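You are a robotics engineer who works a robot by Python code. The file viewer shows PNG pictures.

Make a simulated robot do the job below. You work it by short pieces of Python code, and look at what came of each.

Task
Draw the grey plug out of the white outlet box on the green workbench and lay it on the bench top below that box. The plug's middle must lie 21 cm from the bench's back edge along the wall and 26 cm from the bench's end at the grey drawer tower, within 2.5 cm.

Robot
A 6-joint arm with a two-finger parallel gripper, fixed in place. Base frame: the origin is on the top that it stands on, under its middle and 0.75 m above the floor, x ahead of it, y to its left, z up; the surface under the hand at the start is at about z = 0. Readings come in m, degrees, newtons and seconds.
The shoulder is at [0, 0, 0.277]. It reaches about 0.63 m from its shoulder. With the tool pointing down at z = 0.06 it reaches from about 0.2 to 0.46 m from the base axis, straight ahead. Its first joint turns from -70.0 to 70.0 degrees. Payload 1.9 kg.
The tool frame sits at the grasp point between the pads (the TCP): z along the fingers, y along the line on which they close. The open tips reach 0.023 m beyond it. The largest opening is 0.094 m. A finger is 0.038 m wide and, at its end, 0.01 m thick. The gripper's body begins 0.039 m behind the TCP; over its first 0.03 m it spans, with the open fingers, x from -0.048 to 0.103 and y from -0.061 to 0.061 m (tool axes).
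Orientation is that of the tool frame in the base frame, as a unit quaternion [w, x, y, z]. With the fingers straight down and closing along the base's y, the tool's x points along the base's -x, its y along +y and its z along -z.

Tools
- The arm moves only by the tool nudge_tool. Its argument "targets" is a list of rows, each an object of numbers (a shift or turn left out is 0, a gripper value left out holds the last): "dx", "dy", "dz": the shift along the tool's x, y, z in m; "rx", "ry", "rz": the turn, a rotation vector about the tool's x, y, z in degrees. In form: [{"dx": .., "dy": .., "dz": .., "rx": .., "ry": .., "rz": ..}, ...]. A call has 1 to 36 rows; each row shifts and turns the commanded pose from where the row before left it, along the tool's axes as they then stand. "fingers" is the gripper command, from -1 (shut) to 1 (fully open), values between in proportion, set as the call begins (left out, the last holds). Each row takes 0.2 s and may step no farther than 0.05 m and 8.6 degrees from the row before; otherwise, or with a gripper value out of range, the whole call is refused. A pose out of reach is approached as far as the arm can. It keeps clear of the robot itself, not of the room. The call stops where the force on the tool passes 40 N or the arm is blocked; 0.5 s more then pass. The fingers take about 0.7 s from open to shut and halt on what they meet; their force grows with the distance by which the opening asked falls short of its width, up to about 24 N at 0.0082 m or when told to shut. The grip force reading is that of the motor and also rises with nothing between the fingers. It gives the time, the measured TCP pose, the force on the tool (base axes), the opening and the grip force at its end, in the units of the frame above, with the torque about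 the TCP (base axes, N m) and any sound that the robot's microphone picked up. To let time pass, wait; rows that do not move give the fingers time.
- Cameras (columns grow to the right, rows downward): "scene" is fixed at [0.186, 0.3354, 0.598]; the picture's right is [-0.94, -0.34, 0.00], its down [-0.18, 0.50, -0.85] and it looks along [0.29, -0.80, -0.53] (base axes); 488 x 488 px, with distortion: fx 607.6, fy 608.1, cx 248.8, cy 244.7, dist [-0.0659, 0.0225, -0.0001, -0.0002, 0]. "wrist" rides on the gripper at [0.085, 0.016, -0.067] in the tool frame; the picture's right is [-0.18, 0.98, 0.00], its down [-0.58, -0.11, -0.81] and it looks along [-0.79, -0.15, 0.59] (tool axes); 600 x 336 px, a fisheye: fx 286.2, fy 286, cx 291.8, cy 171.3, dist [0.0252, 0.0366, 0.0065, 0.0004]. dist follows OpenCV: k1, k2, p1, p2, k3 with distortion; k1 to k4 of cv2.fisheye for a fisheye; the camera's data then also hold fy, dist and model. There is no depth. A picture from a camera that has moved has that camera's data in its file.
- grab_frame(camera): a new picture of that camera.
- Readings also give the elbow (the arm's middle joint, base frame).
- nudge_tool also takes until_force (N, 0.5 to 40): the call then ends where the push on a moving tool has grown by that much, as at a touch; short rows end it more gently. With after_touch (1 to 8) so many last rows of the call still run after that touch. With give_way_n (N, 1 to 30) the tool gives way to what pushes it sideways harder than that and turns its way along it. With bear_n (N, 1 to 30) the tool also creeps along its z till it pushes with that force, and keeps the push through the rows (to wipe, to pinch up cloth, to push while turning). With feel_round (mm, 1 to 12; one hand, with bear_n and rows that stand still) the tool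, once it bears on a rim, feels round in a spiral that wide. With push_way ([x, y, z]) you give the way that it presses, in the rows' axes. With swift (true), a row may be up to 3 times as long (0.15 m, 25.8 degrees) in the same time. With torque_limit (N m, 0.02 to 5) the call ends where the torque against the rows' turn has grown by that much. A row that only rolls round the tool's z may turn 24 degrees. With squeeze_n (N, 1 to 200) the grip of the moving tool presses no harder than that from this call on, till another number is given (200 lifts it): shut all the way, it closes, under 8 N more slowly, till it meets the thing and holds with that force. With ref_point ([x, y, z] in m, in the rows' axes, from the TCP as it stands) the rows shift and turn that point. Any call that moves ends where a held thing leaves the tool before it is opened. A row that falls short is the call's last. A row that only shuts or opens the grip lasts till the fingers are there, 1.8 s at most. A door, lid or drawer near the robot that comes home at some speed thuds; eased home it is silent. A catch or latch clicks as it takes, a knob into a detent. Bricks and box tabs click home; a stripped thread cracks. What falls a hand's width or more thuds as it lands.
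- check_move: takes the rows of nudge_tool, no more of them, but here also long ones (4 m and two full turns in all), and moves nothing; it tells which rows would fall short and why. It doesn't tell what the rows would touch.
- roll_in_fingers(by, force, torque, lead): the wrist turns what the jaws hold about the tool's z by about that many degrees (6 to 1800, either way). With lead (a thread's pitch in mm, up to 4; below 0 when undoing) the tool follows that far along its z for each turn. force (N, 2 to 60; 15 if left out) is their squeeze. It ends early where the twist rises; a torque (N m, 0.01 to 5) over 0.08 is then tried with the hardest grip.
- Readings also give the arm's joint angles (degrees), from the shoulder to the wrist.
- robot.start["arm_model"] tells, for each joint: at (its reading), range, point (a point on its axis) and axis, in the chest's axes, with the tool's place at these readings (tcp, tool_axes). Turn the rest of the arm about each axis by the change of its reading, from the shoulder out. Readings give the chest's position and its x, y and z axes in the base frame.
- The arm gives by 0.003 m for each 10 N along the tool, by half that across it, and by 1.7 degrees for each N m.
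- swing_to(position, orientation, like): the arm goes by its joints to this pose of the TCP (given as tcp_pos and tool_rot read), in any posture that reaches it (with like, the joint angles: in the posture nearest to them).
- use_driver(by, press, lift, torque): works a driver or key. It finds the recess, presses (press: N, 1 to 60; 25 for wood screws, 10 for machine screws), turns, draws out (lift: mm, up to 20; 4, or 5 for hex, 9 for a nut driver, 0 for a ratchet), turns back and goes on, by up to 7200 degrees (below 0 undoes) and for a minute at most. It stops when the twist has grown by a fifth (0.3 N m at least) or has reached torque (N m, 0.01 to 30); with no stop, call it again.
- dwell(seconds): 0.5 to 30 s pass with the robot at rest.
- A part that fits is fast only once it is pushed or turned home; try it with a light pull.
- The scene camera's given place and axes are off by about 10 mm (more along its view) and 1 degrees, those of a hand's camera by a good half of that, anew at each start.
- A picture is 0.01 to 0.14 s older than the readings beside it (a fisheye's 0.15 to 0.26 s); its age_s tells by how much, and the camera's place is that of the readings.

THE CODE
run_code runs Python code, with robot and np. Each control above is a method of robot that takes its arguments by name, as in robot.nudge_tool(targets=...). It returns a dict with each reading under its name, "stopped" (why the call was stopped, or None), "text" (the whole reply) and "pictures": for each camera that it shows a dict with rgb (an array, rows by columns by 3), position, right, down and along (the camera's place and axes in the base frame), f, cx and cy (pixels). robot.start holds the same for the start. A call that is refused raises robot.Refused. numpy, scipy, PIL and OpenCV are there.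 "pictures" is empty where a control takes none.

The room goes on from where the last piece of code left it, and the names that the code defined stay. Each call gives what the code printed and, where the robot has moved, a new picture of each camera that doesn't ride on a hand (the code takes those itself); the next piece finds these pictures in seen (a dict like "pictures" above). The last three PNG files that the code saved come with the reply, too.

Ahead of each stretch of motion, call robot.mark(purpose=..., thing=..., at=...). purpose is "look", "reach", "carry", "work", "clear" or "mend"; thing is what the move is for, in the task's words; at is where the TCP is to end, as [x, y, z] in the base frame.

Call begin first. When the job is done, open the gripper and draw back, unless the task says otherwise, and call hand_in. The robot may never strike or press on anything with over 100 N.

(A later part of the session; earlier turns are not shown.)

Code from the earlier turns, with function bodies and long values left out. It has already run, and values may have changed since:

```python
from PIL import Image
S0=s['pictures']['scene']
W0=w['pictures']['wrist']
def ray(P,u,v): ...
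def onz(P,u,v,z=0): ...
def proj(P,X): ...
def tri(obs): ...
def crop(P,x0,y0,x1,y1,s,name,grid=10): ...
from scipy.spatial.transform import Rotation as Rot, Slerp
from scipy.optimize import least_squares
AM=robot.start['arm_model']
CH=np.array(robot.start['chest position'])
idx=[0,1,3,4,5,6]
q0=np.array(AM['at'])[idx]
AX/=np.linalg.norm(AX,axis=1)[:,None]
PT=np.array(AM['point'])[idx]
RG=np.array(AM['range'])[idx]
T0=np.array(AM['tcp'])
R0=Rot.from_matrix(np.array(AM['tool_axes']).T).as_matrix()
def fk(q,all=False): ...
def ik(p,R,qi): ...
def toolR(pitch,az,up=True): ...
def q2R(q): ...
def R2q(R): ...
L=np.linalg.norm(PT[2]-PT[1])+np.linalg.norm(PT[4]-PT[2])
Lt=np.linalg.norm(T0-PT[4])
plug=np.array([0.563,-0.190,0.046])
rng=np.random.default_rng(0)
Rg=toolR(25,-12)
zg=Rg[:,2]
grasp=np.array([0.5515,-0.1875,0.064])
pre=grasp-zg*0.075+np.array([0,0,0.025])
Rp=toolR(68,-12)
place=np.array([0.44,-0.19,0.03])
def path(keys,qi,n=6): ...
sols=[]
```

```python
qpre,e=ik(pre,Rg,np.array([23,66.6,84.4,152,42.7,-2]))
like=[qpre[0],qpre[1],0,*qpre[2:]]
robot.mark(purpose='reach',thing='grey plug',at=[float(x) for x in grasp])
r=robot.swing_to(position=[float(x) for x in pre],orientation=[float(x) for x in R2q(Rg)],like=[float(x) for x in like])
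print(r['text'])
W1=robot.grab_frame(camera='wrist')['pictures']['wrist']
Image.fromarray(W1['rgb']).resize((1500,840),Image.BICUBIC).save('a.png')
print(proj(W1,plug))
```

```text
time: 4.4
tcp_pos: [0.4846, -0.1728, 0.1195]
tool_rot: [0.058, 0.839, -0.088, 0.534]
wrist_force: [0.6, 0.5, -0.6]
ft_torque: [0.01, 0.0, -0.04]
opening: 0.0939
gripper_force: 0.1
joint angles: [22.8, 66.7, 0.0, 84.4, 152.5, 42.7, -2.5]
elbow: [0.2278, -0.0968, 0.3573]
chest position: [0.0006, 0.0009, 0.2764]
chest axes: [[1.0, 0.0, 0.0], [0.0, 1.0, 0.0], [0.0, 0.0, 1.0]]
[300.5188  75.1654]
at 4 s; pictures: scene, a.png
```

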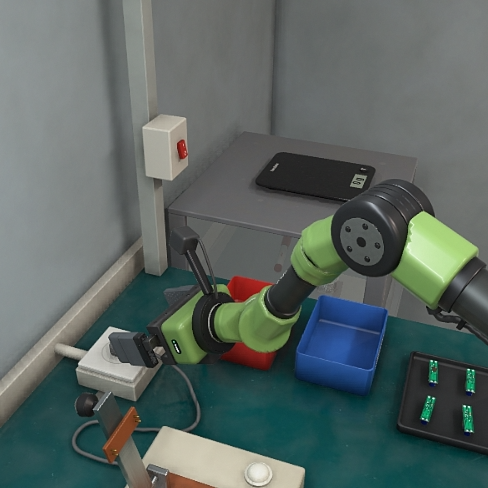

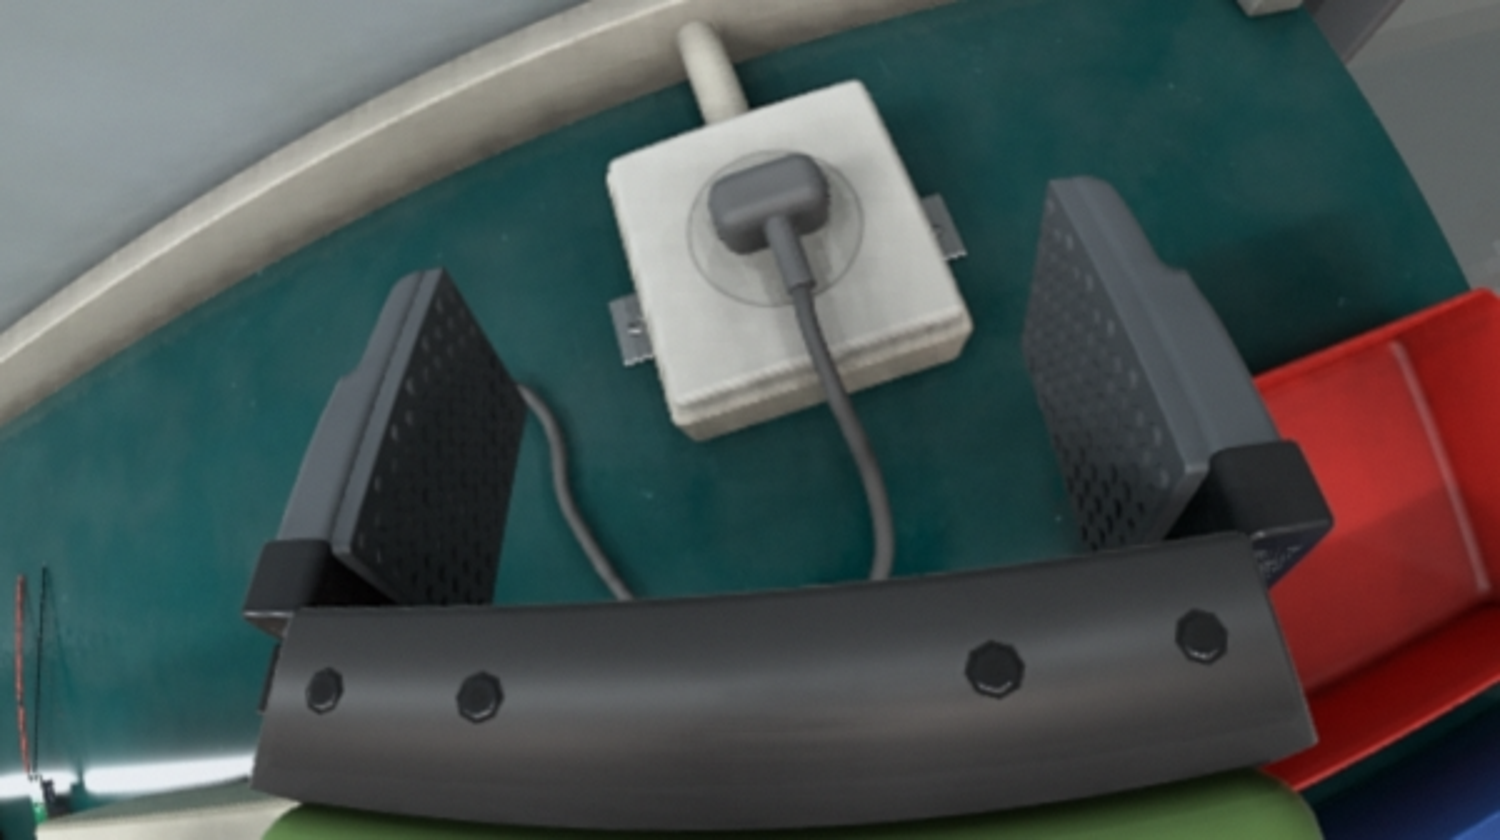

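```python
S1=seen['scene']
def avg(cam,n=6):
    ps=[robot.grab_frame(camera=cam)['pictures'][cam] for _ in range(n)]
    P=dict(ps[-1]); P['rgb']=np.mean([p['rgb'] for p in ps],0).round().astype(np.uint8); return P
W1=avg('wrist'); S1=avg('scene'); r1=r
crop(W1,230,0,400,190,7,'a.png')
crop(S1,70,280,220,410,9,'b.png')
im=W1.copy(); im['rgb']=(255*(W1['rgb']/255.)**0.6).astype(np.uint8)
crop(im,90,50,540,260,3,'c.png',20)
```

```text
at 4 s; pictures: a.png, b.png, c.png
```

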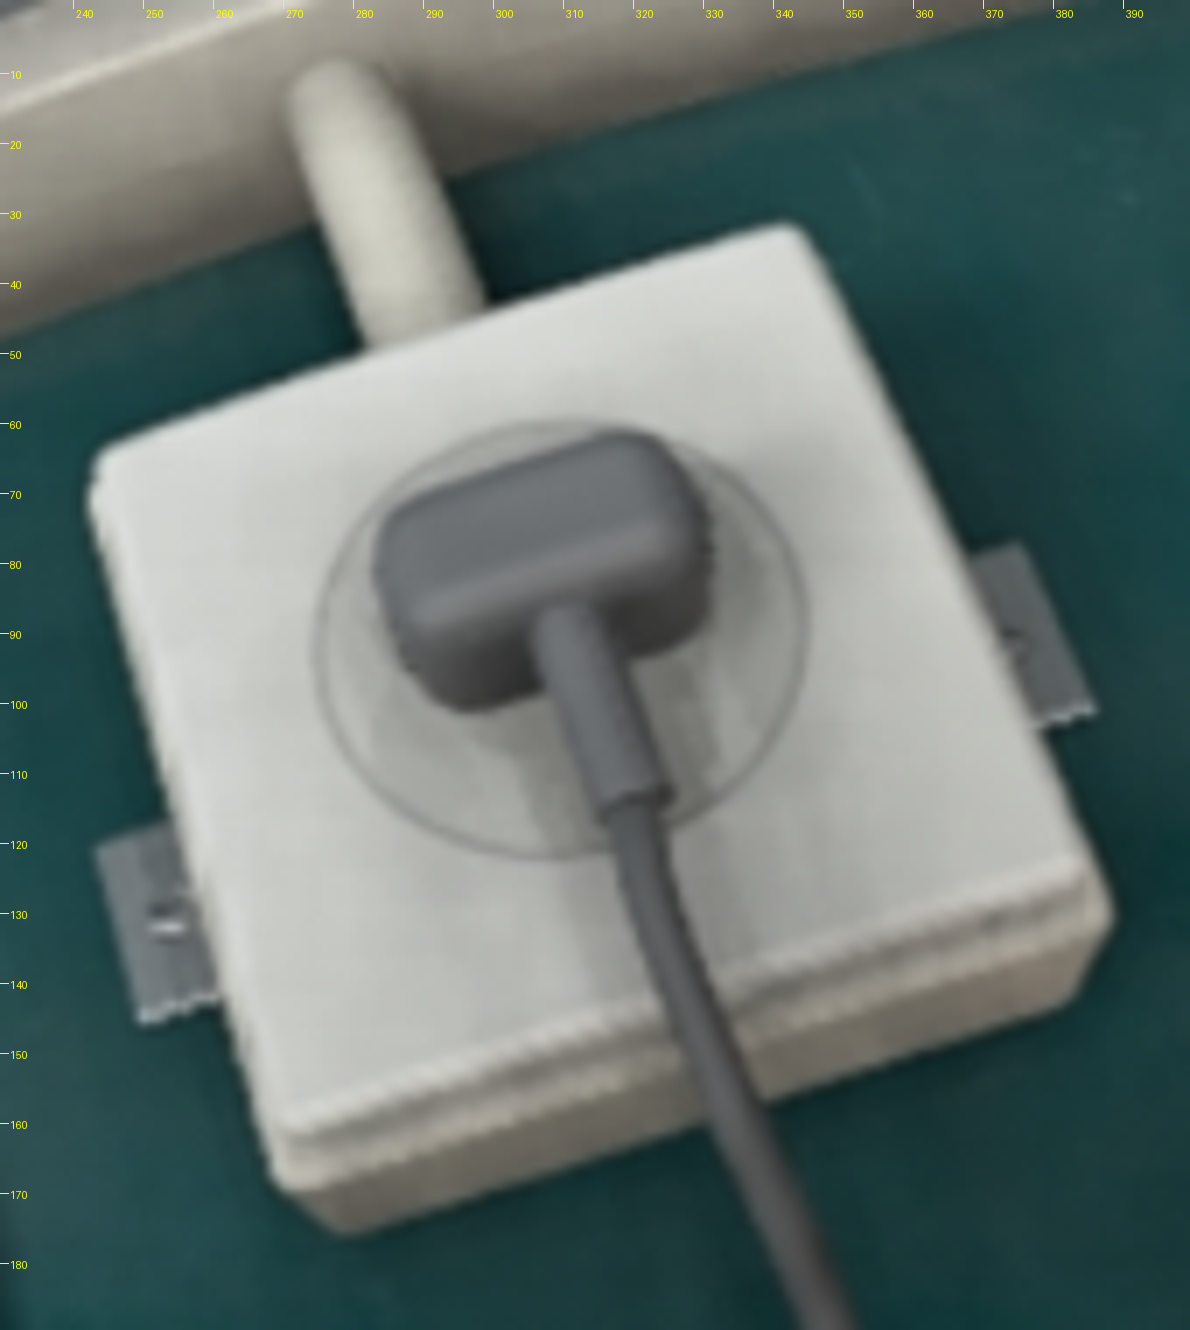

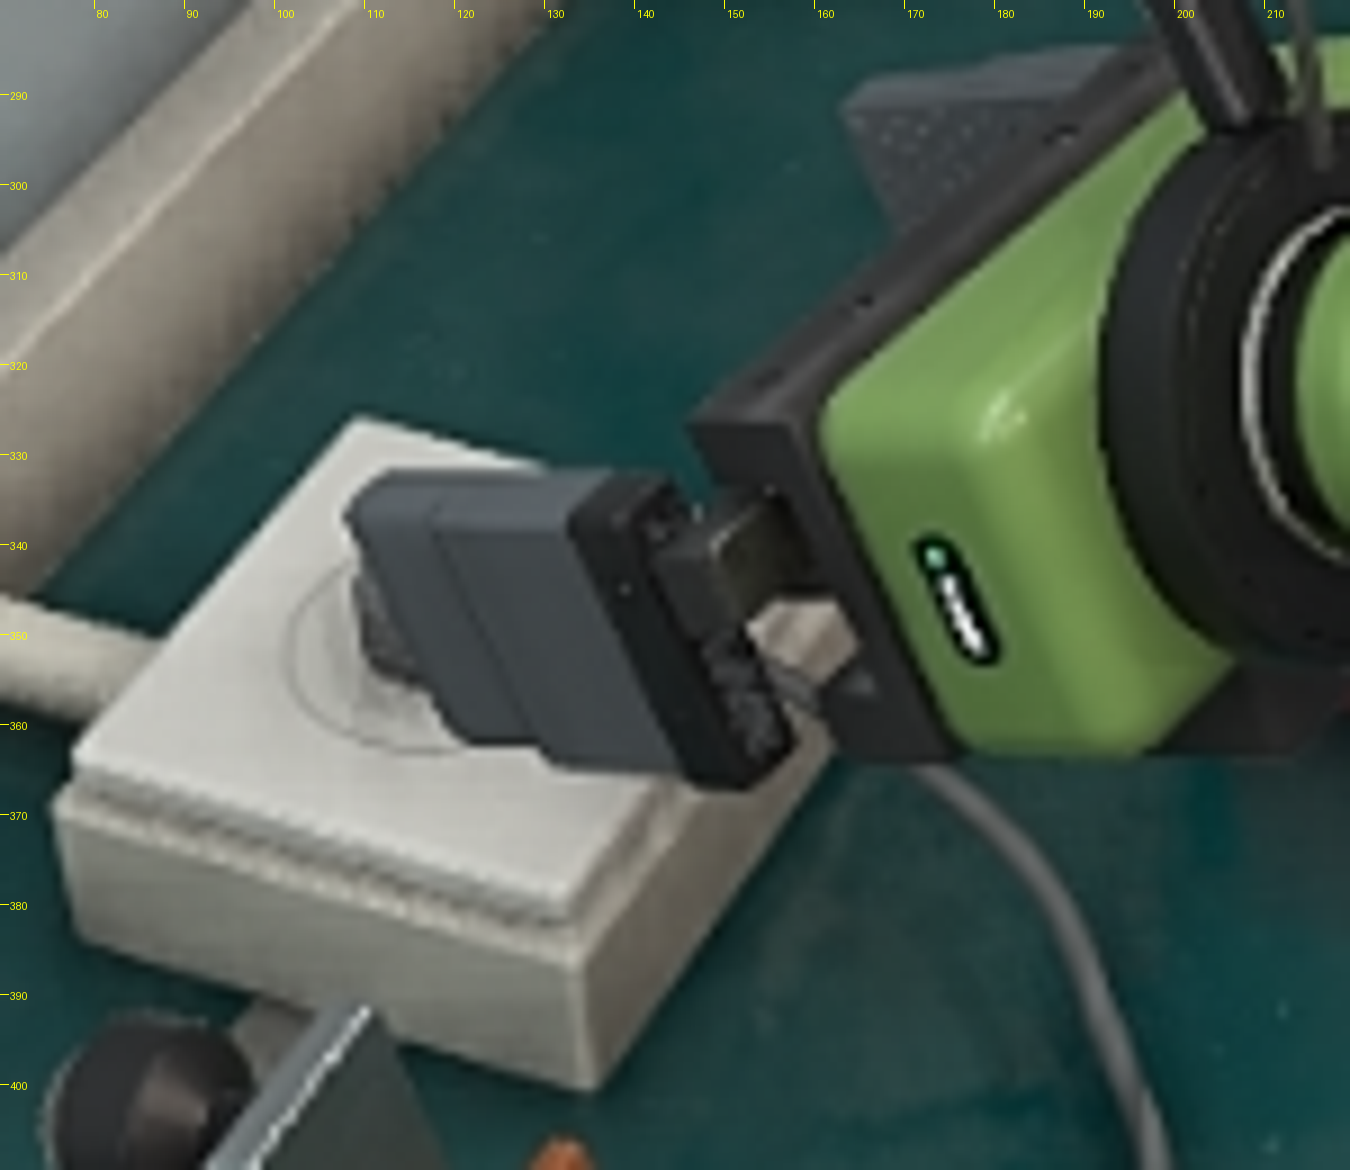

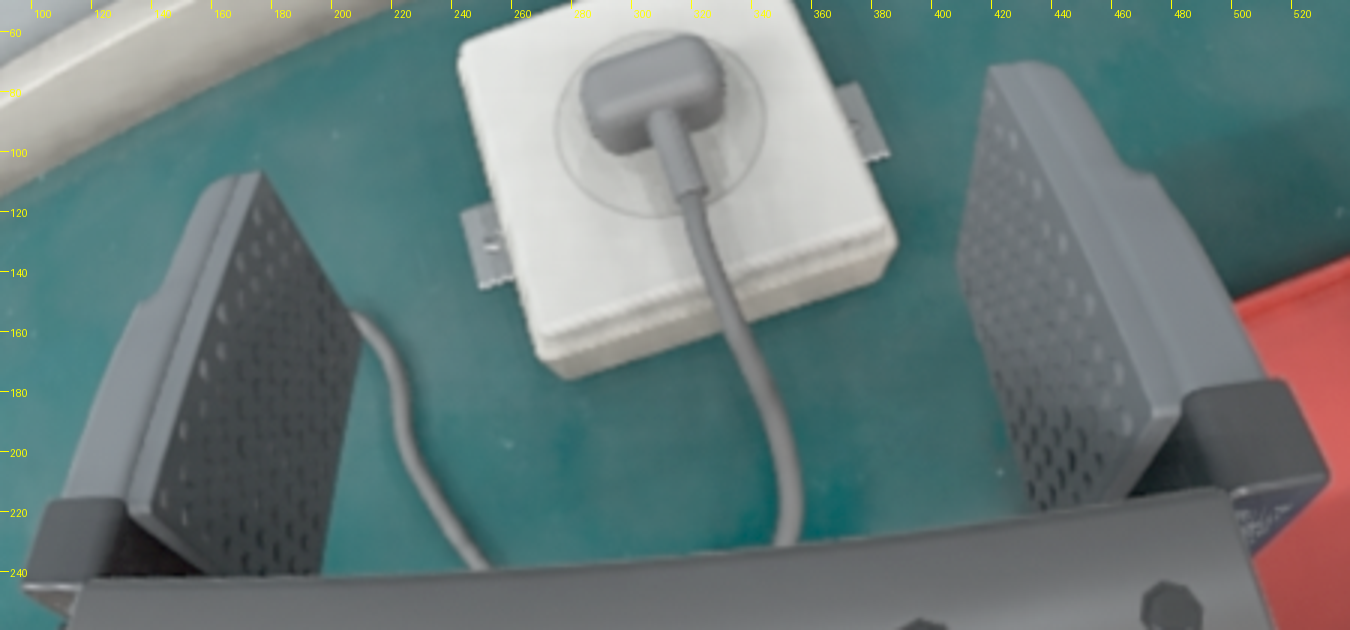

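```python
def pose(r): return np.array(r['tcp_pos']),q2R(r['tool_rot'])
def corr(P,e):
    C=np.c_[P['right'],P['down'],P['along']]; C2=C@Rot.from_rotvec(np.radians(e[3:])).as_matrix()
    Q=dict(P); Q['position']=P['position']+C@e[:3]; Q['right'],Q['down'],Q['along']=C2.T; return Q
# wrist camera in the tool frame
p0_,R0_=pose(robot.start); p1_,R1_=pose(r1)
WT=dict(W1); WT['position']=R1_.T@(W1['position']-p1_)
for k in ('right','down','along'): WT[k]=R1_.T@W1[k]
print(WT['position'],R0_.T@(W0['position']-p0_))
for X in [(0.019,-.047,.023),(-0.019,-.047,.023),(0.019,.047,.023),(-0.019,.047,.023)]: print(X,proj(WT,X),proj(S1,p1_+R1_@X),proj(S0,p0_+R0_@X))
crop(S0,380,190,480,290,10,'a.png')
crop(W1,470,0,600,140,8,'b.png')
```

```text
[ 0.0847  0.0163 -0.0677] [ 0.0844  0.0157 -0.0664]
(0.019, -0.047, 0.023) [176.     105.6499] [117.2153 332.3192] [453.473  221.7972]
(-0.019, -0.047, 0.023) [209.5472 159.4045] [130.5794 358.7876] [418.8638 215.8977]
(0.019, 0.047, 0.023) [402.4961  71.679 ] [166.5341 292.2329] [446.599  266.6023]
(-0.019, 0.047, 0.023) [395.1677 137.448 ] [178.0901 317.1227] [407.7889 259.2616]
at 4 s; pictures: a.png, b.png
```

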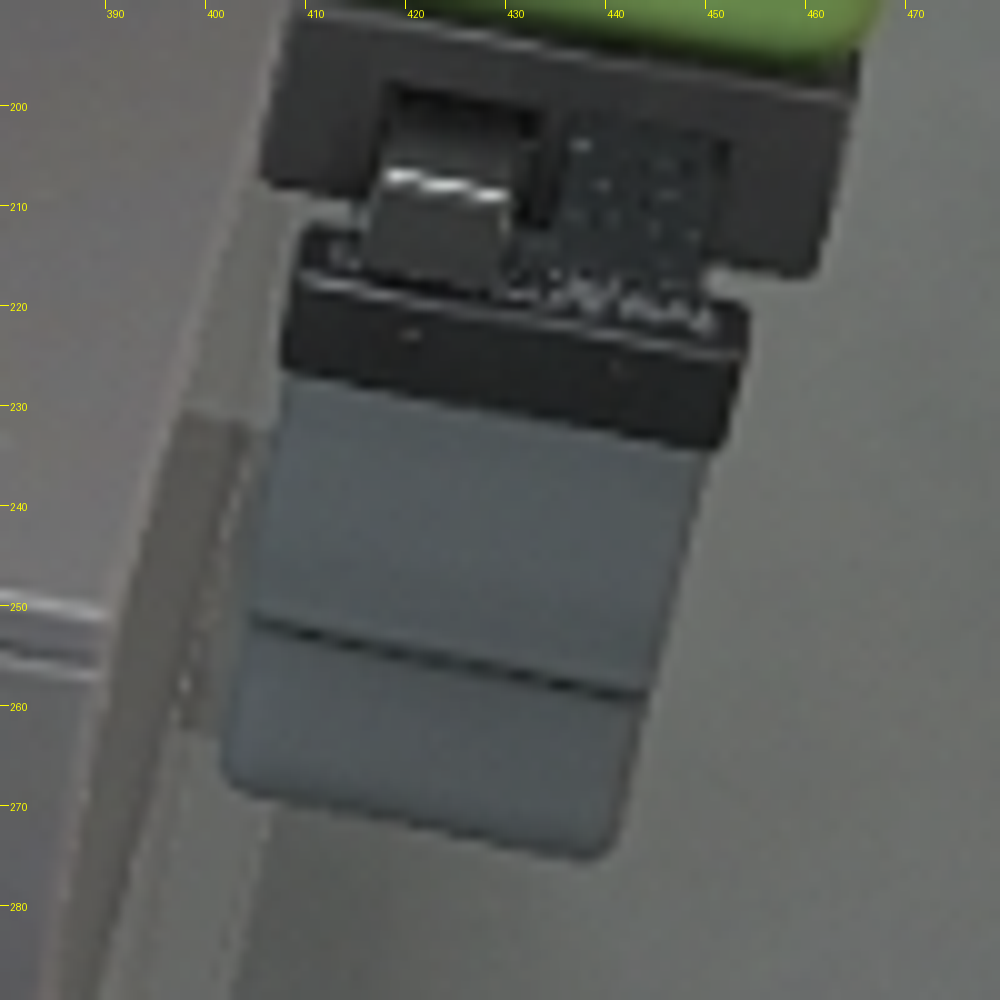

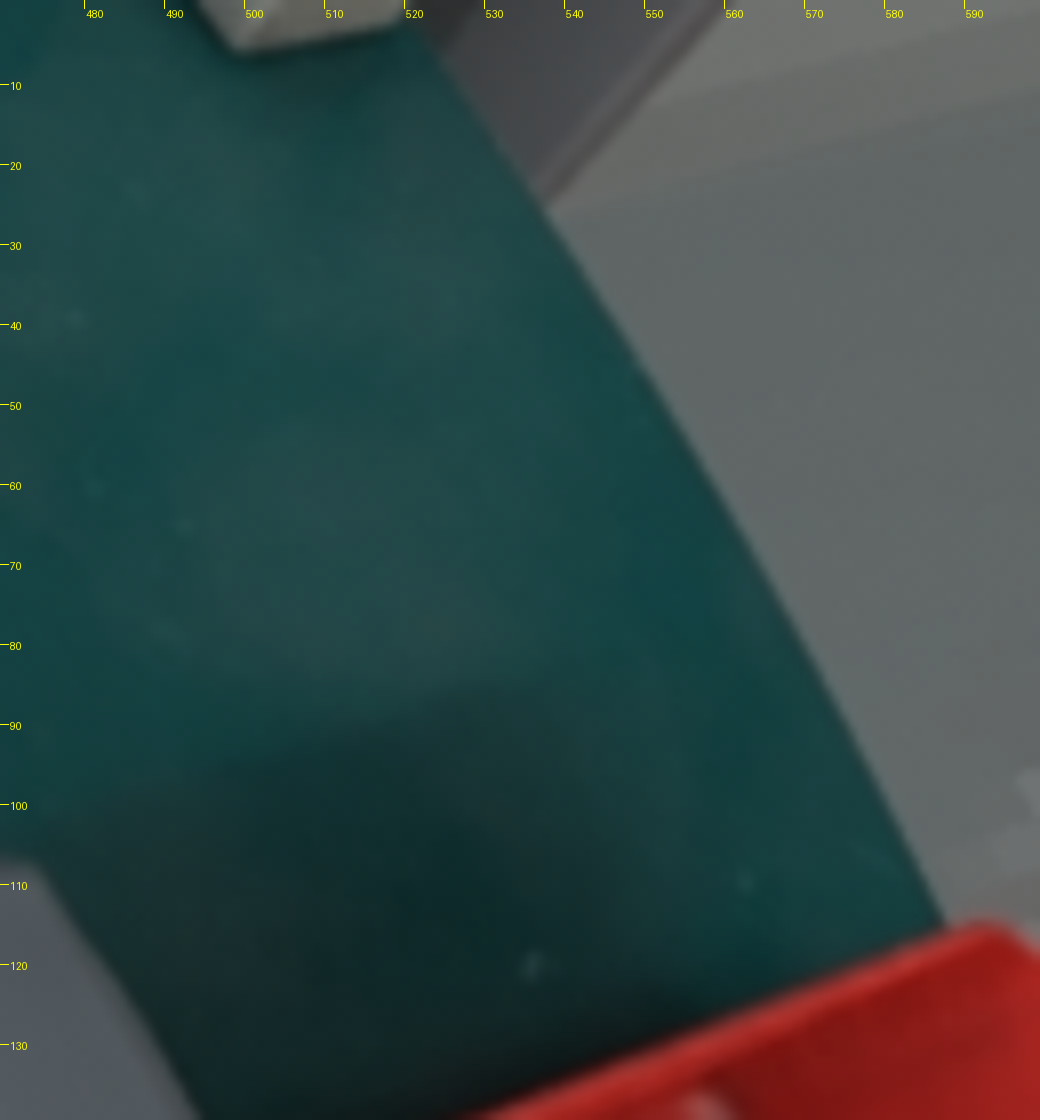

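```python
PTS={
'pf-':{'S0':(160.5,339.5),'W0':(330,161.5),'W1':(384.5,121.5)},
'pf+':{'S0':(131.5,379.5),'W0':(376,156.5),'W1':(269,160.5)},
'pb-':{'S0':(109,325.5),'W0':(332.5,187),'W1':(343.5,30.5)},
'pb+':{'S0':(77.5,363.5),'W0':(373.5,182),'W1':(242.5,64)},
'bf+':{'S0':(135.5,400.5),'W0':(374,140.5),'W1':(278.5,176.5)},
'bf-':{'S0':(165.5,359),'W0':(326.5,145.5),'W1':(382.5,142.5)},
'strain':{'S0':(137,346),'W0':(353.7,172),'W1':(320.5,114)},
'post1':{'S0':(159.5,275.5),'W0':(247.5,184.5),'W1':(499,6.3)},
'post2':{'S0':(167.5,266.5),'W0':(235,186.5),'W1':(520,2)},
'br-f':{'W0':(319,156.5),'W1':(386.5,101)},
'br-b':{'W0':(320.5,165),'W1':(375,77)},
'ring':{'S0':(119.5,351),'W0':(352.7,173),'W1':(309.5,91)},
'red':{'S0':(235,276),'W0':(231,162),'W1':(594,115)},
'jigc':{'S0':(304,467),'W0':(444,30)},
'btn':{'S0':(257.5,472),'W0':(460,63)},
}
names=list(PTS)
CAM={'S0':S0,'W0':W0,'W1':W1}
X0=np.array([tri([(CAM[c],*uv) for c,uv in PTS[n].items()])[0] for n in names])
BACK={'W0':[(253,193),(290,189.3),(328,185.8),(378,181),(418,175.5),(540,160.5)],'S0':[(143.5,267),(120,293),(100,316),(50,371.5),(0,429)],'W1':[(230,47.5),(273,31.7),(294,25),(340,10.5),(376,0.5)]}
END={'W0':[(235,186),(225,171),(205,137),(170,76),(145,28),(130,1)],'S0':[(170,266.3),(200,273),(228,279.5),(305,296.5),(400,317.5),(486,337)],'W1':[(525,7.5),(538,25.5),(560,61),(587.5,115)]}
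def unpack(x): return x[:6],x[6:12],x[12:18],x[18:].reshape(-1,3)
def res(x,fw=1.0):
    es,ew,g,X=unpack(x); C={'S0':corr(S0,es),'W0':corr(W0,ew),'W1':corr(W1,ew)}; out=[]
    for n,Xn in zip(names,X):
        for c,uv in PTS[n].items(): out+=list((proj(C[c],Xn)-uv)/(2 if n in('red','jigc','btn') else 0.8))
    zb,xb,ye,yaw,hw,hg=g
    for n in ('bf+','bf-','post1','post2'): out.append((X[names.index(n)][2]-zb)/0.001)
    zs=[X[names.index(n)][2] for n in ('pf-','pf+','pb-','pb+','ring')]; out+=list((zs-np.mean(zs))/0.0007)
    for c in C:
        for uv in BACK[c]: p=onz(C[c],*uv,zb); out.append((p[0]+yaw*p[1]-xb)/0.003)
        for uv in END[c]: p=onz(C[c],*uv,zb); out.append((p[1]-yaw*p[0]-ye)/0.002)
    T=corr(WT,ew)
    for Xt,uv in [((hw,-hg,.023),(176.5,107)),((-hw,-hg,.023),(210,161)),((hw,hg,.023),(419,72)),((-hw,hg,.023),(408.5,138))]: out+=list((proj(T,Xt)-uv)/2*fw)
    out+=list((proj(C['S0'],p1_+R1_@[hw,hg,.023])-(163,291))/1.5)
    out+=list((proj(C['S0'],p0_+R0_@[-hw,hg+.006,.023])-(401,268.3))/1.5)+list((proj(C['S0'],p0_+R0_@[hw,hg+.006,.023])-(440,276))/1.5)
    out+=[(hw-.0185)/.001,(hg-.047)/.002,zb/0.003]
    out+=list(es[:3]/0.008)+list(es[3:]/0.8)+list(ew[:3]/0.004)+list(ew[3:]/0.5)
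    return np.array(out)
for fw in (0.01,1):
    sol=least_squares(res,np.r_[np.zeros(12),0,.655,-.45,0,.019,.047,X0.ravel()],args=(fw,),x_scale='jac',loss='soft_l1')
    es,ew,g,X=unpack(sol.x); print('cost',sol.cost,'\nes',es,'\new',ew,'\ng',g)
    print({n:np.round(x,4).tolist() for n,x in zip(names,X)})
print(np.round(sol.fun,1))
```

```text
cost 9.511851138662982 
es [-0.0038 -0.0025 -0.0042 -0.051   0.7339 -0.8683] 
ew [-0.0037 -0.0004  0.0041  0.0699  0.4652 -0.1276] 
g [ 0.0003  0.6471 -0.4513  0.0035  0.0188  0.0492]
{'pf-': [0.5144, -0.2319, 0.0368], 'pf+': [0.5135, -0.1485, 0.0368], 'pb-': [0.5963, -0.232, 0.037], 'pb+': [0.5956, -0.1485, 0.0369], 'bf+': [0.5094, -0.1464, 0.0008], 'bf-': [0.5095, -0.2342, 0.0003], 'strain': [0.5266, -0.1907, 0.055], 'post1': [0.6107, -0.417, 0.0], 'post2': [0.6109, -0.4478, 0.0002], 'br-f': [0.5433, -0.2517, -0.0022], 'br-b': [0.5667, -0.2504, 0.0006], 'ring': [0.554, -0.1902, 0.0369], 'red': [0.4678, -0.3995, 0.0471], 'jigc': [0.2645, -0.0796, 0.0584], 'btn': [0.3081, -0.0521, 0.064]}
cost 9.917928452359234 
es [-0.0047 -0.0024 -0.0057 -0.0293  0.7804 -0.8551] 
ew [-0.0045 -0.0009  0.0036 -0.0205  0.5556 -0.0802] 
g [ 0.0006  0.6476 -0.4508  0.0026  0.0188  0.0489]
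{'pf-': [0.5148, -0.2317, 0.037], 'pf+': [0.5139, -0.1481, 0.037], 'pb-': [0.5967, -0.2319, 0.0372], 'pb+': [0.5961, -0.1482, 0.0371], 'bf+': [0.5097, -0.146, 0.0011], 'bf-': [0.5098, -0.234, 0.0005], 'strain': [0.527, -0.1904, 0.0552], 'post1': [0.6109, -0.417, 0.0004], 'post2': [0.6111, -0.4478, 0.0006], 'br-f': [0.5436, -0.2516, -0.002], 'br-b': [0.567, -0.2503, 0.0008], 'ring': [0.5544, -0.1899, 0.0371], 'red': [0.4679, -0.3997, 0.0474], 'jigc': [0.2646, -0.0794, 0.0579], 'btn': [0.3083, -0.0518, 0.0636]}
[-0.7 -0.  -0.3  0.8  0.1  0.4 -0.1 -0.  -0.2  0.5 -0.   0.2 -0.   0.1
 -0.1 -0.3  0.  -0.1 -0.6 -0.3 -0.2  0.2  0.1  0.5  0.4  0.7 -0.7 -0.3
 -0.2 -0.3 -0.1 -0.4  0.2 -0.4  0.   0.   0.  -0.1  0.3 -0.2  0.1 -0.1
  0.4  0.2  0.7  0.   0.2 -0.4  0.2 -0.4  0.2 -0.6 -0.1 -0.2  0.  -0.
  0.  -0.   0.5 -0.4  0.2 -0.2  0.8  0.3  0.4 -0.7 -0.1 -0.6 -0.4  0.1
  0.  -0.3  0.2  0.   0.3  0.3 -0.1  0.5  0.2  0.2 -0.1  0.4  0.5 -0.1
 -0.3 -0.  -0.1 -0.1  0.1  0.   0.1  0.2  0.3 -0.1  0.1 -0.5  0.2  0.1
  0.3 -0.1 -0.4  0.1 -0.5 -0.6 -0.1  0.8 -0.4 -0.1  0.5 -0.3  0.1 -0.1
  0.6  0.   0.1  0.1 -0.1  0.2  0.5 -0.  -0.5 -0.5  0.1 -0.2 -0.3 -0.2
 -0.1  0.1  0.1 -0.3  0.1 -0.3  0.5  0.1 -0.4 -0.6 -0.3  0.3  1.   0.2
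 -0.6 -0.3 -0.7 -0.   1.  -1.1 -1.1 -0.2  0.9 -0.   1.1 -0.2]
at 4 s; pictures: none, as the robot has not moved
```

```python
from PIL import ImageDraw
def overlay(P,segs,x0,y0,x1,y1,s,name):
    crop(P,x0,y0,x1,y1,s,name); im=Image.open(name); d=ImageDraw.Draw(im)
    for pts,col in segs:
        uv=[tuple((proj(P,p)-[x0,y0]+.5)*s) for p in pts]; d.line(uv,fill=col,width=1)
    im.save(name)
def boxsegs(c,h,R=np.eye(3),col='red'):
    out=[]
    for a in range(3):
        b,cc=(a+1)%3,(a+2)%3
        for s1 in(-1,1):
            for s2 in (-1,1):
                p=np.zeros(3);p[b]=s1*h[b];p[cc]=s2*h[cc];q=p.copy();p[a]=-h[a];q[a]=h[a];out.append(([c+R@p,c+R@q],col))
    return out
plug=np.array([0.555,-0.190,0.049]); ph=[0.009,0.018,0.012]
overlay(corr(W1,ew),boxsegs(plug,ph),265,45,355,135,10,'a.png')
overlay(corr(S0,es),boxsegs(plug,ph),95,320,150,370,16,'b.png')
for pitch in (20,25,28,30,35,40):
    row=[]
    for az in (0,-4,-8,-12,-16):
        R=toolR(pitch,az); z=R[:,2]; h=np.array([z[0],z[1],0]);h/=np.linalg.norm(h)
        ztip=0.040+0.019*np.cos(np.radians(pitch))
        best=None
        for s in np.arange(-0.03,0.04,0.0002):
            tip=np.r_[plug[:2],ztip]+h*s; Wc=tip-z*(Lt+0.023)
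            if np.linalg.norm(Wc-CH)<=L-0.001: best=(tip-plug)@z
        row.append(round(float(best*1000),1) if best is not None else None)
    print(pitch,row)
print(fk(np.array(r1['joint angles'])[idx])[0],p1_)
```

```text
20 [11.4, 16.0, 19.1, 21.4, 22.5]
25 [9.8, 13.7, 16.8, 18.8, 19.9]
28 [7.8, 11.7, 14.5, 16.5, 17.5]
30 [6.1, 10.0, 12.7, 14.6, 15.7]
35 [1.5, 4.9, 7.5, 9.2, 10.2]
40 [-4.0, -0.8, 1.5, 3.0, 3.8]
[ 0.4852 -0.1722  0.1196] [ 0.4846 -0.1728  0.1195]
at 4 s; pictures: a.png, b.png
```

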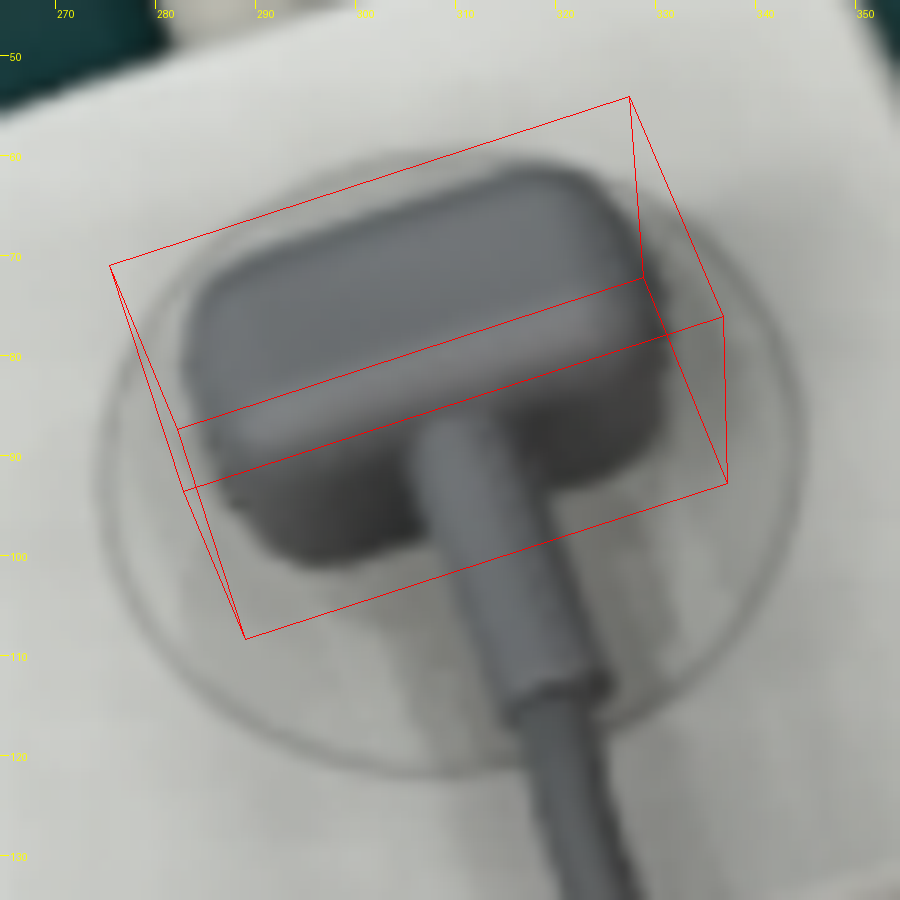

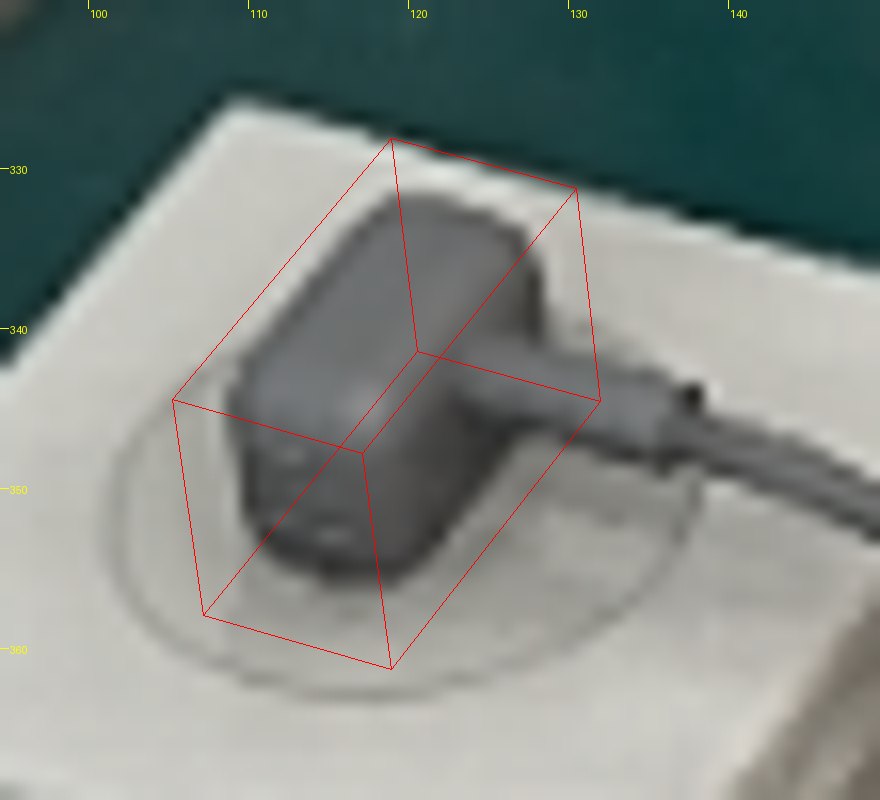

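```python
plug=np.array([0.5545,-0.190,0.0495])
def rows_for(cur,poses):
    p,R=cur; rows=[]
    for p2,R2 in poses:
        d=R.T@(p2-p); rv=np.degrees(Rot.from_matrix(R.T@R2).as_rotvec())
        rows.append(dict(zip(('dx','dy','dz','rx','ry','rz'),[float(v) for v in np.r_[d,rv]]))); p,R=p2,R2
    return rows
def seg(a,b,n,ease=True):
    sl=Slerp([0,1],Rot.from_matrix([a[1],b[1]])); out=[]
    for t in np.linspace(0,1,n+1)[1:]:
        u=(0.5*t+0.5*(3*t*t-2*t**3)) if ease else t
        out.append((a[0]+(b[0]-a[0])*u,sl(min(u,1)).as_matrix()))
    return out
RG2=toolR(26,-6); z=RG2[:,2]; xh=RG2[:,0]
ztip=0.0405+0.019*np.cos(np.radians(26))
a=0.0125; b=(plug[2]+a*z[2]-ztip)/xh[2]
tip=plug+a*z-b*xh; grasp=tip-0.023*z; print('b',b,'tip',tip,'grasp',grasp,'wrist dist',np.linalg.norm(grasp-z*Lt-CH),L)
near=grasp-z*0.016+np.array([0,0,0.001])
cmd=(pre,Rg)
P1=seg(cmd,(near,RG2),8); P2=seg((near,RG2),(grasp,RG2),4,False); P3=seg((grasp,RG2),(grasp+[0,0,0.035],RG2),7,False)
q=qpre
for p,R in P1+P2+P3: q,e=ik(p,R,q); print(p,np.round(q),round(e,2))
print(robot.check_move(targets=rows_for(cmd,P1+P2+P3))['text'])
```

```text
b -0.015083239892796562 tip [ 0.5722 -0.1919  0.0576] grasp [ 0.5517 -0.1897  0.0677] wrist dist 0.4587140571508538 0.4627171564026298
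[ 0.4894 -0.1746  0.1169] [ 23.  68.  82. 151.  42.  -1.] 0.0
[ 0.4957 -0.1764  0.1116] [ 23.  70.  78. 149.  40.   1.] 0.0
[ 0.5031 -0.1785  0.1051] [ 23.  72.  74. 147.  38.   4.] 0.0
[ 0.5112 -0.1808  0.0982] [ 24.  75.  68. 144.  35.   8.] 0.0
[ 0.5193 -0.1831  0.0912] [ 24.  78.  63. 140.  32.  13.] 0.0
[ 0.5267 -0.1852  0.0848] [ 24.  81.  56. 136.  30.  19.] 0.0
[ 0.533  -0.187   0.0795] [ 24.  84.  51. 130.  27.  25.] 0.0
[ 0.5374 -0.1882  0.0757] [ 24.  87.  46. 126.  26.  31.] 0.0
[ 0.541  -0.1886  0.0737] [ 24.  88.  42. 123.  24.  35.] 0.0
[ 0.5445 -0.189   0.0717] [ 24.  90.  38. 119.  22.  40.] 0.0
[ 0.5481 -0.1893  0.0697] [ 24.  92.  34. 113.  21.  47.] 0.0
[ 0.5517 -0.1897  0.0677] [ 24.  95.  27. 104.  19.  58.] 0.0
[ 0.5517 -0.1897  0.0727] [ 24.  93.  30. 106.  19.  55.] 0.0
[ 0.5517 -0.1897  0.0777] [ 24.  92.  32. 108.  20.  53.] 0.0
[ 0.5517 -0.1897  0.0827] [ 24.  90.  34. 109.  20.  52.] 0.0
[ 0.5517 -0.1897  0.0877] [ 24.  89.  36. 110.  20.  51.] 0.0
[ 0.5517 -0.1897  0.0927] [ 24.  88.  37. 111.  20.  50.] 0.0
[ 0.5517 -0.1897  0.0977] [ 24.  87.  38. 111.  20.  50.] 0.0
[ 0.5517 -0.1897  0.1027] [ 24.  85.  40. 111.  20.  49.] 0.0
every row is in reach
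at 4 s; pictures: scene
```

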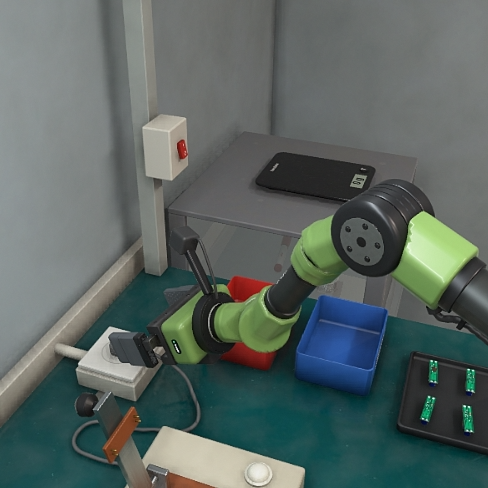

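```python
robot.mark(purpose='reach',thing='grey plug',at=[float(x) for x in grasp])
r2=robot.nudge_tool(targets=rows_for(cmd,P1),fingers=0.25); cmd=P1[-1]
print(r2['text']); print('cmd',cmd[0], np.degrees(Rot.from_matrix(pose(r2)[1]@cmd[1].T).as_rotvec()))
W2=avg('wrist'); S2=avg('scene'); ph=[0.008,0.0165,0.0115]
def fingersegs(p,R,op,col='cyan'):
    return sum([boxsegs(p+R@[0,s*(op/2+.005),0.003],[.019,.005,.02],R,col) for s in(-1,1)],[])
overlay(corr(W2,ew),boxsegs(plug,ph)+fingersegs(*pose(r2),r2['opening']),150,30,470,260,4,'a.png')
overlay(corr(S2,es),boxsegs(plug,ph)+fingersegs(*pose(r2),r2['opening']),60,290,200,410,9,'b.png')
```

```text
time: 6.6
tcp_pos: [0.5374, -0.189, 0.0754]
tool_rot: [0.029, 0.848, -0.044, 0.528]
wrist_force: [-1.2, 0.8, 0.1]
ft_torque: [0.02, -0.02, 0.02]
opening: 0.0593
gripper_force: 0.1
joint angles: [24.0, 86.5, 0.0, 45.9, 125.9, 25.3, 31.0]
elbow: [0.2367, -0.1039, 0.2708]
joints allow a turn about the tool's z of: [140.0, -200.0]
chest position: [0.0006, 0.0009, 0.2764]
chest axes: [[1.0, 0.0, 0.0], [0.0, 1.0, 0.0], [0.0, 0.0, 1.0]]
cmd [ 0.5374 -0.1882  0.0757] [-0.1365  0.1909 -0.0377]
at 7 s; pictures: scene, a.png, b.png
```

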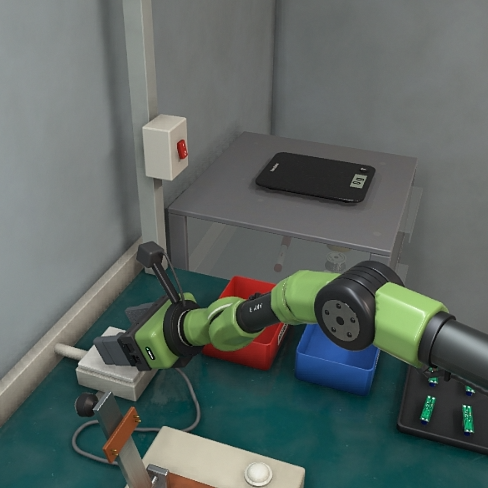

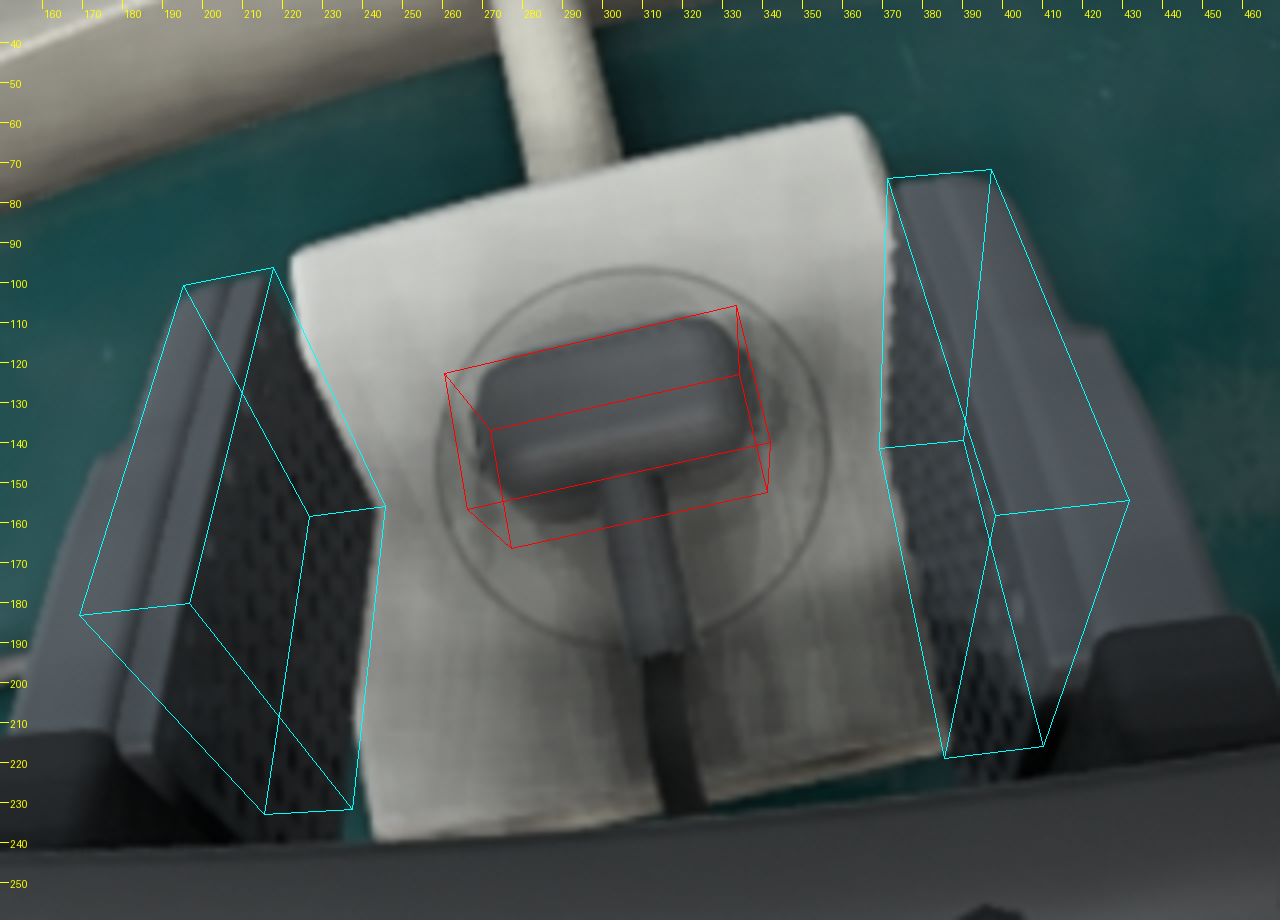

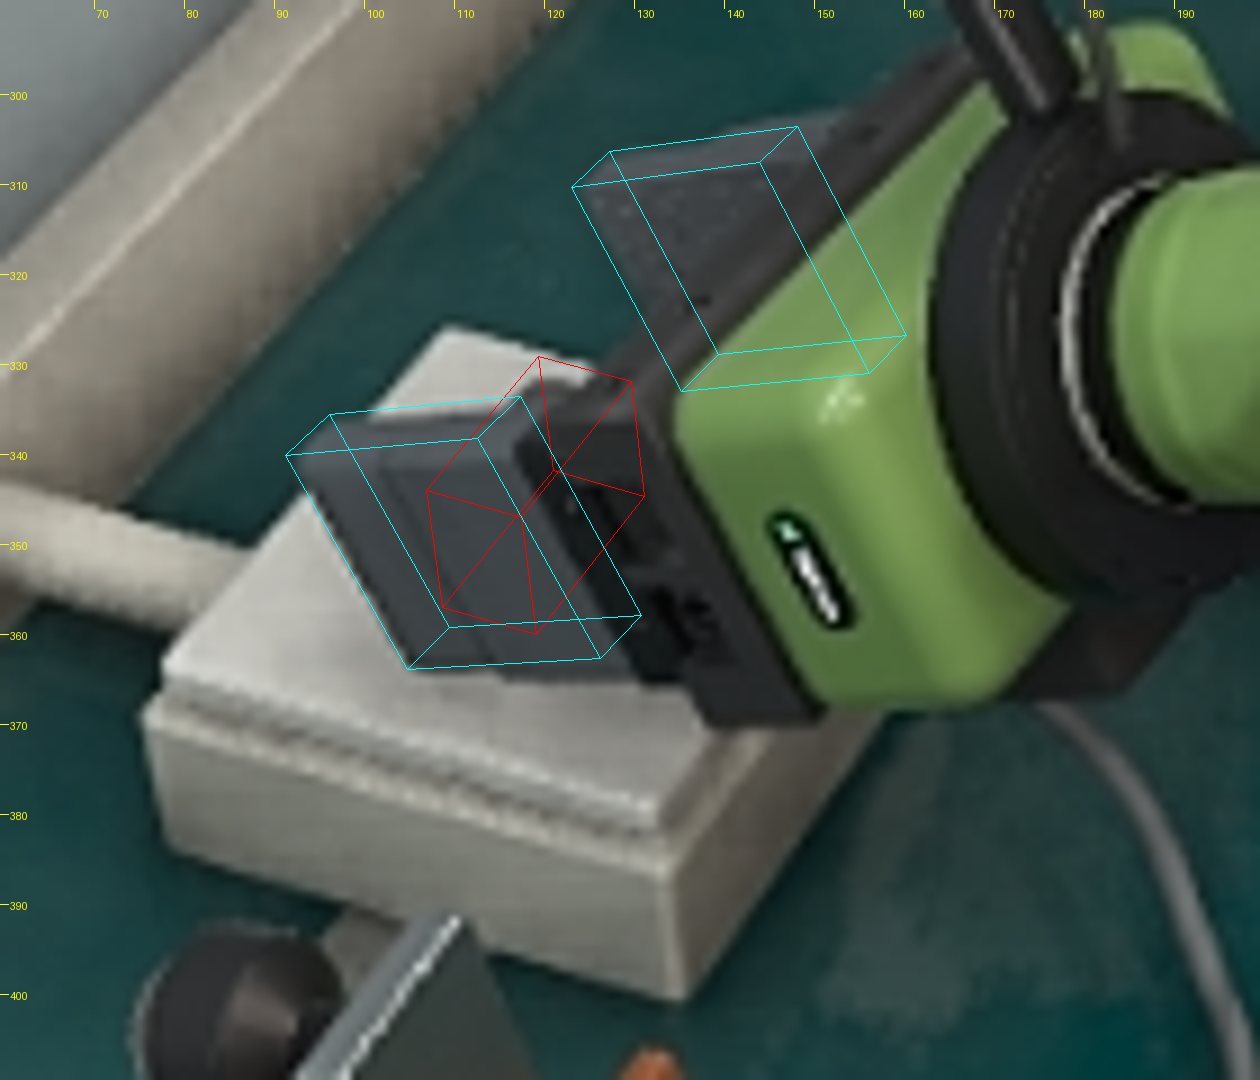

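```python
grasp=grasp+np.array([0.0003,0.0002,0])
P2=seg(cmd,(grasp,RG2),4,False)
r3=robot.nudge_tool(targets=rows_for(cmd,P2),until_force=8); print(r3['text'])
if r3['stopped'] is None:
    cmd=P2[-1]
    r4=robot.nudge_tool(targets=[{}],fingers=-1); print(r4['text'])
    W3=avg('wrist')
    overlay(corr(W3,ew),boxsegs(plug,ph),190,50,430,260,5,'a.png')
```

```text
time: 8.0
tcp_pos: [0.5525, -0.1896, 0.0672]
tool_rot: [0.028, 0.848, -0.044, 0.528]
wrist_force: [0.2, 0.3, -0.5]
ft_torque: [-0.04, 0.01, 0.0]
opening: 0.0593
gripper_force: 0.0
joint angles: [23.3, 95.4, 0.0, 26.7, 102.4, 18.6, 59.7]
elbow: [0.2343, -0.1005, 0.2286]
joints allow a turn about the tool's z of: [110.0, -230.0]
chest position: [0.0006, 0.0009, 0.2764]
chest axes: [[1.0, 0.0, 0.0], [0.0, 1.0, 0.0], [0.0, 0.0, 1.0]]
time: 8.8
tcp_pos: [0.5524, -0.19, 0.0672]
tool_rot: [0.029, 0.848, -0.044, 0.528]
wrist_force: [1.8, -0.4, -0.4]
mean force: [0.31, -0.84, 0.1]
ft_torque: [0.0, -0.09, -0.01]
opening: 0.0314
gripper_force: 24.0
joint angles: [23.3, 95.4, 0.0, 26.7, 102.4, 18.6, 59.7]
elbow: [0.2306, -0.1027, 0.2268]
joints allow a turn about the tool's z of: [110.0, -230.0]
chest position: [0.0006, 0.0009, 0.2764]
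chest axes: [[1.0, 0.0, 0.0], [0.0, 1.0, 0.0], [0.0, 0.0, 1.0]]
at 9 s; pictures: scene, a.png
```

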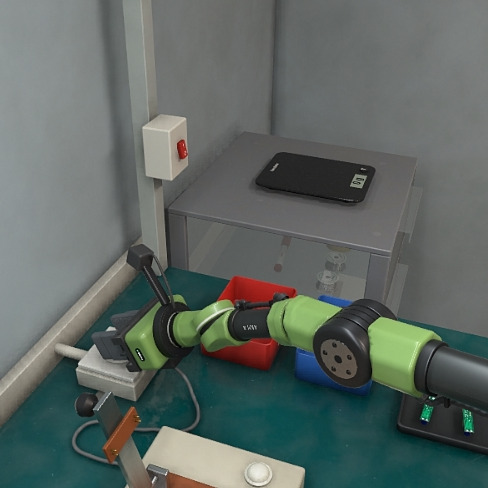

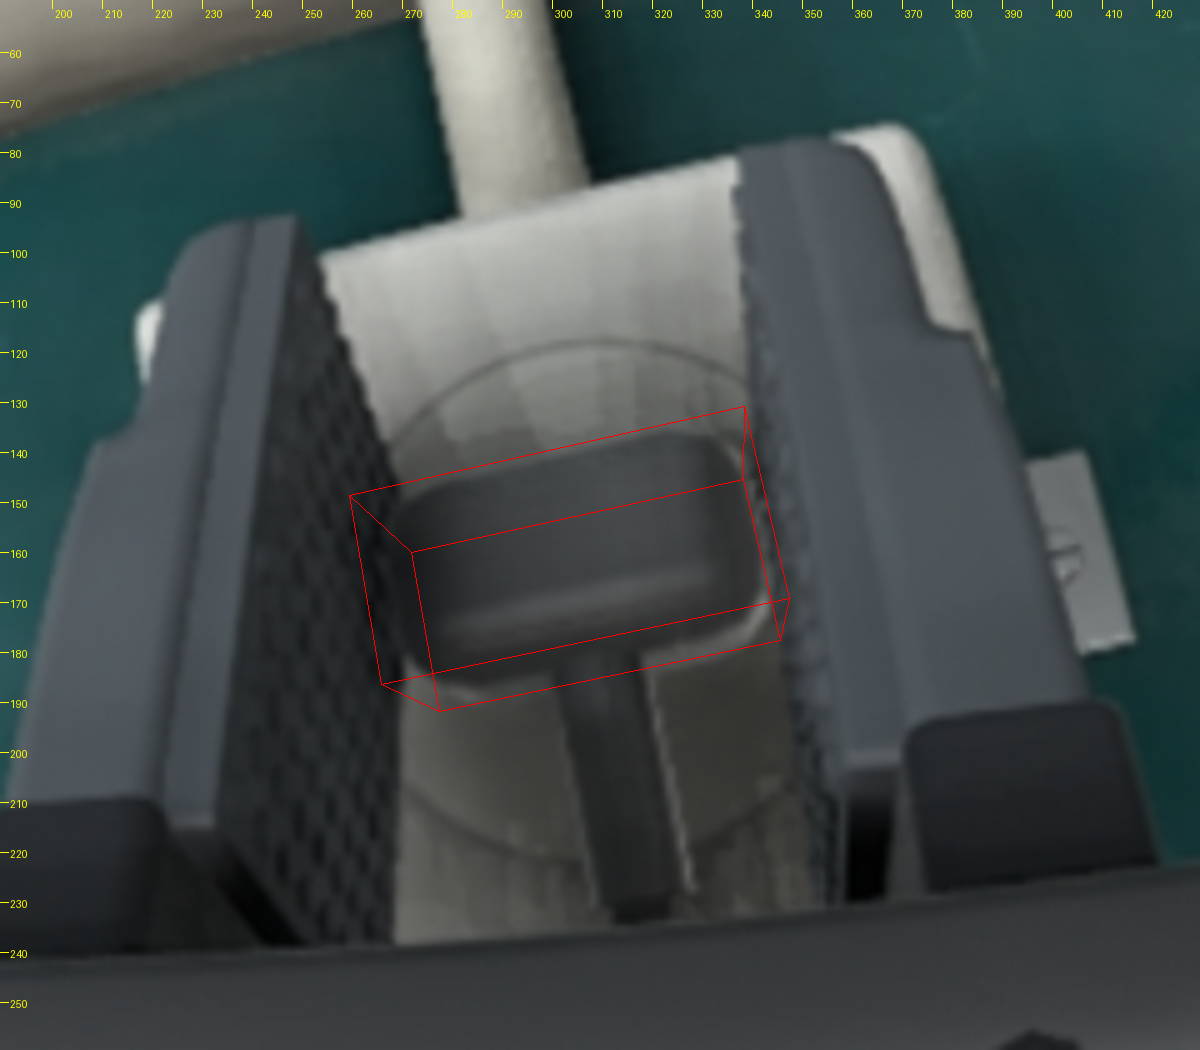

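```python
up=grasp+np.array([0,0,0.04])
robot.mark(purpose='work',thing='grey plug',at=[float(x) for x in up])
P3=[(grasp+[0,0,h],RG2) for h in (0.002,0.005,0.008,0.011,0.014,0.018,0.022,0.027,0.032,0.037,0.04)]
r5=robot.nudge_tool(targets=rows_for(cmd,P3)); print(r5['text'])
if r5['stopped'] is None: cmd=P3[-1]
W4=avg('wrist'); S4=avg('scene')
pt=pose(r4)[1].T@(plug-pose(r4)[0]); Rpt=pose(r4)[1].T; print('plug in tool',pt)
p5,R5=pose(r5)
overlay(corr(W4,ew),boxsegs(p5+R5@pt,ph,R5@Rpt),190,50,430,260,5,'a.png')
overlay(corr(S4,es),boxsegs(p5+R5@pt,ph,R5@Rpt),60,280,230,450,7,'b.png')
```

```text
time: 11.6
tcp_pos: [0.5522, -0.1885, 0.1087]
tool_rot: [0.029, 0.847, -0.044, 0.53]
wrist_force: [0.6, -0.3, -0.5]
ft_torque: [0.01, -0.02, -0.01]
opening: 0.0001
gripper_force: 18.7
joint angles: [23.3, 84.7, 0.0, 40.2, 111.1, 20.0, 49.9]
elbow: [0.2401, -0.0991, 0.2782]
joints allow a turn about the tool's z of: [120.0, -220.0]
chest position: [0.0006, 0.0009, 0.2764]
chest axes: [[1.0, 0.0, 0.0], [0.0, 1.0, 0.0], [0.0, 0.0, 1.0]]
plug in tool [-0.015  -0.0003  0.0097]
at 12 s; pictures: scene, a.png, b.png
```

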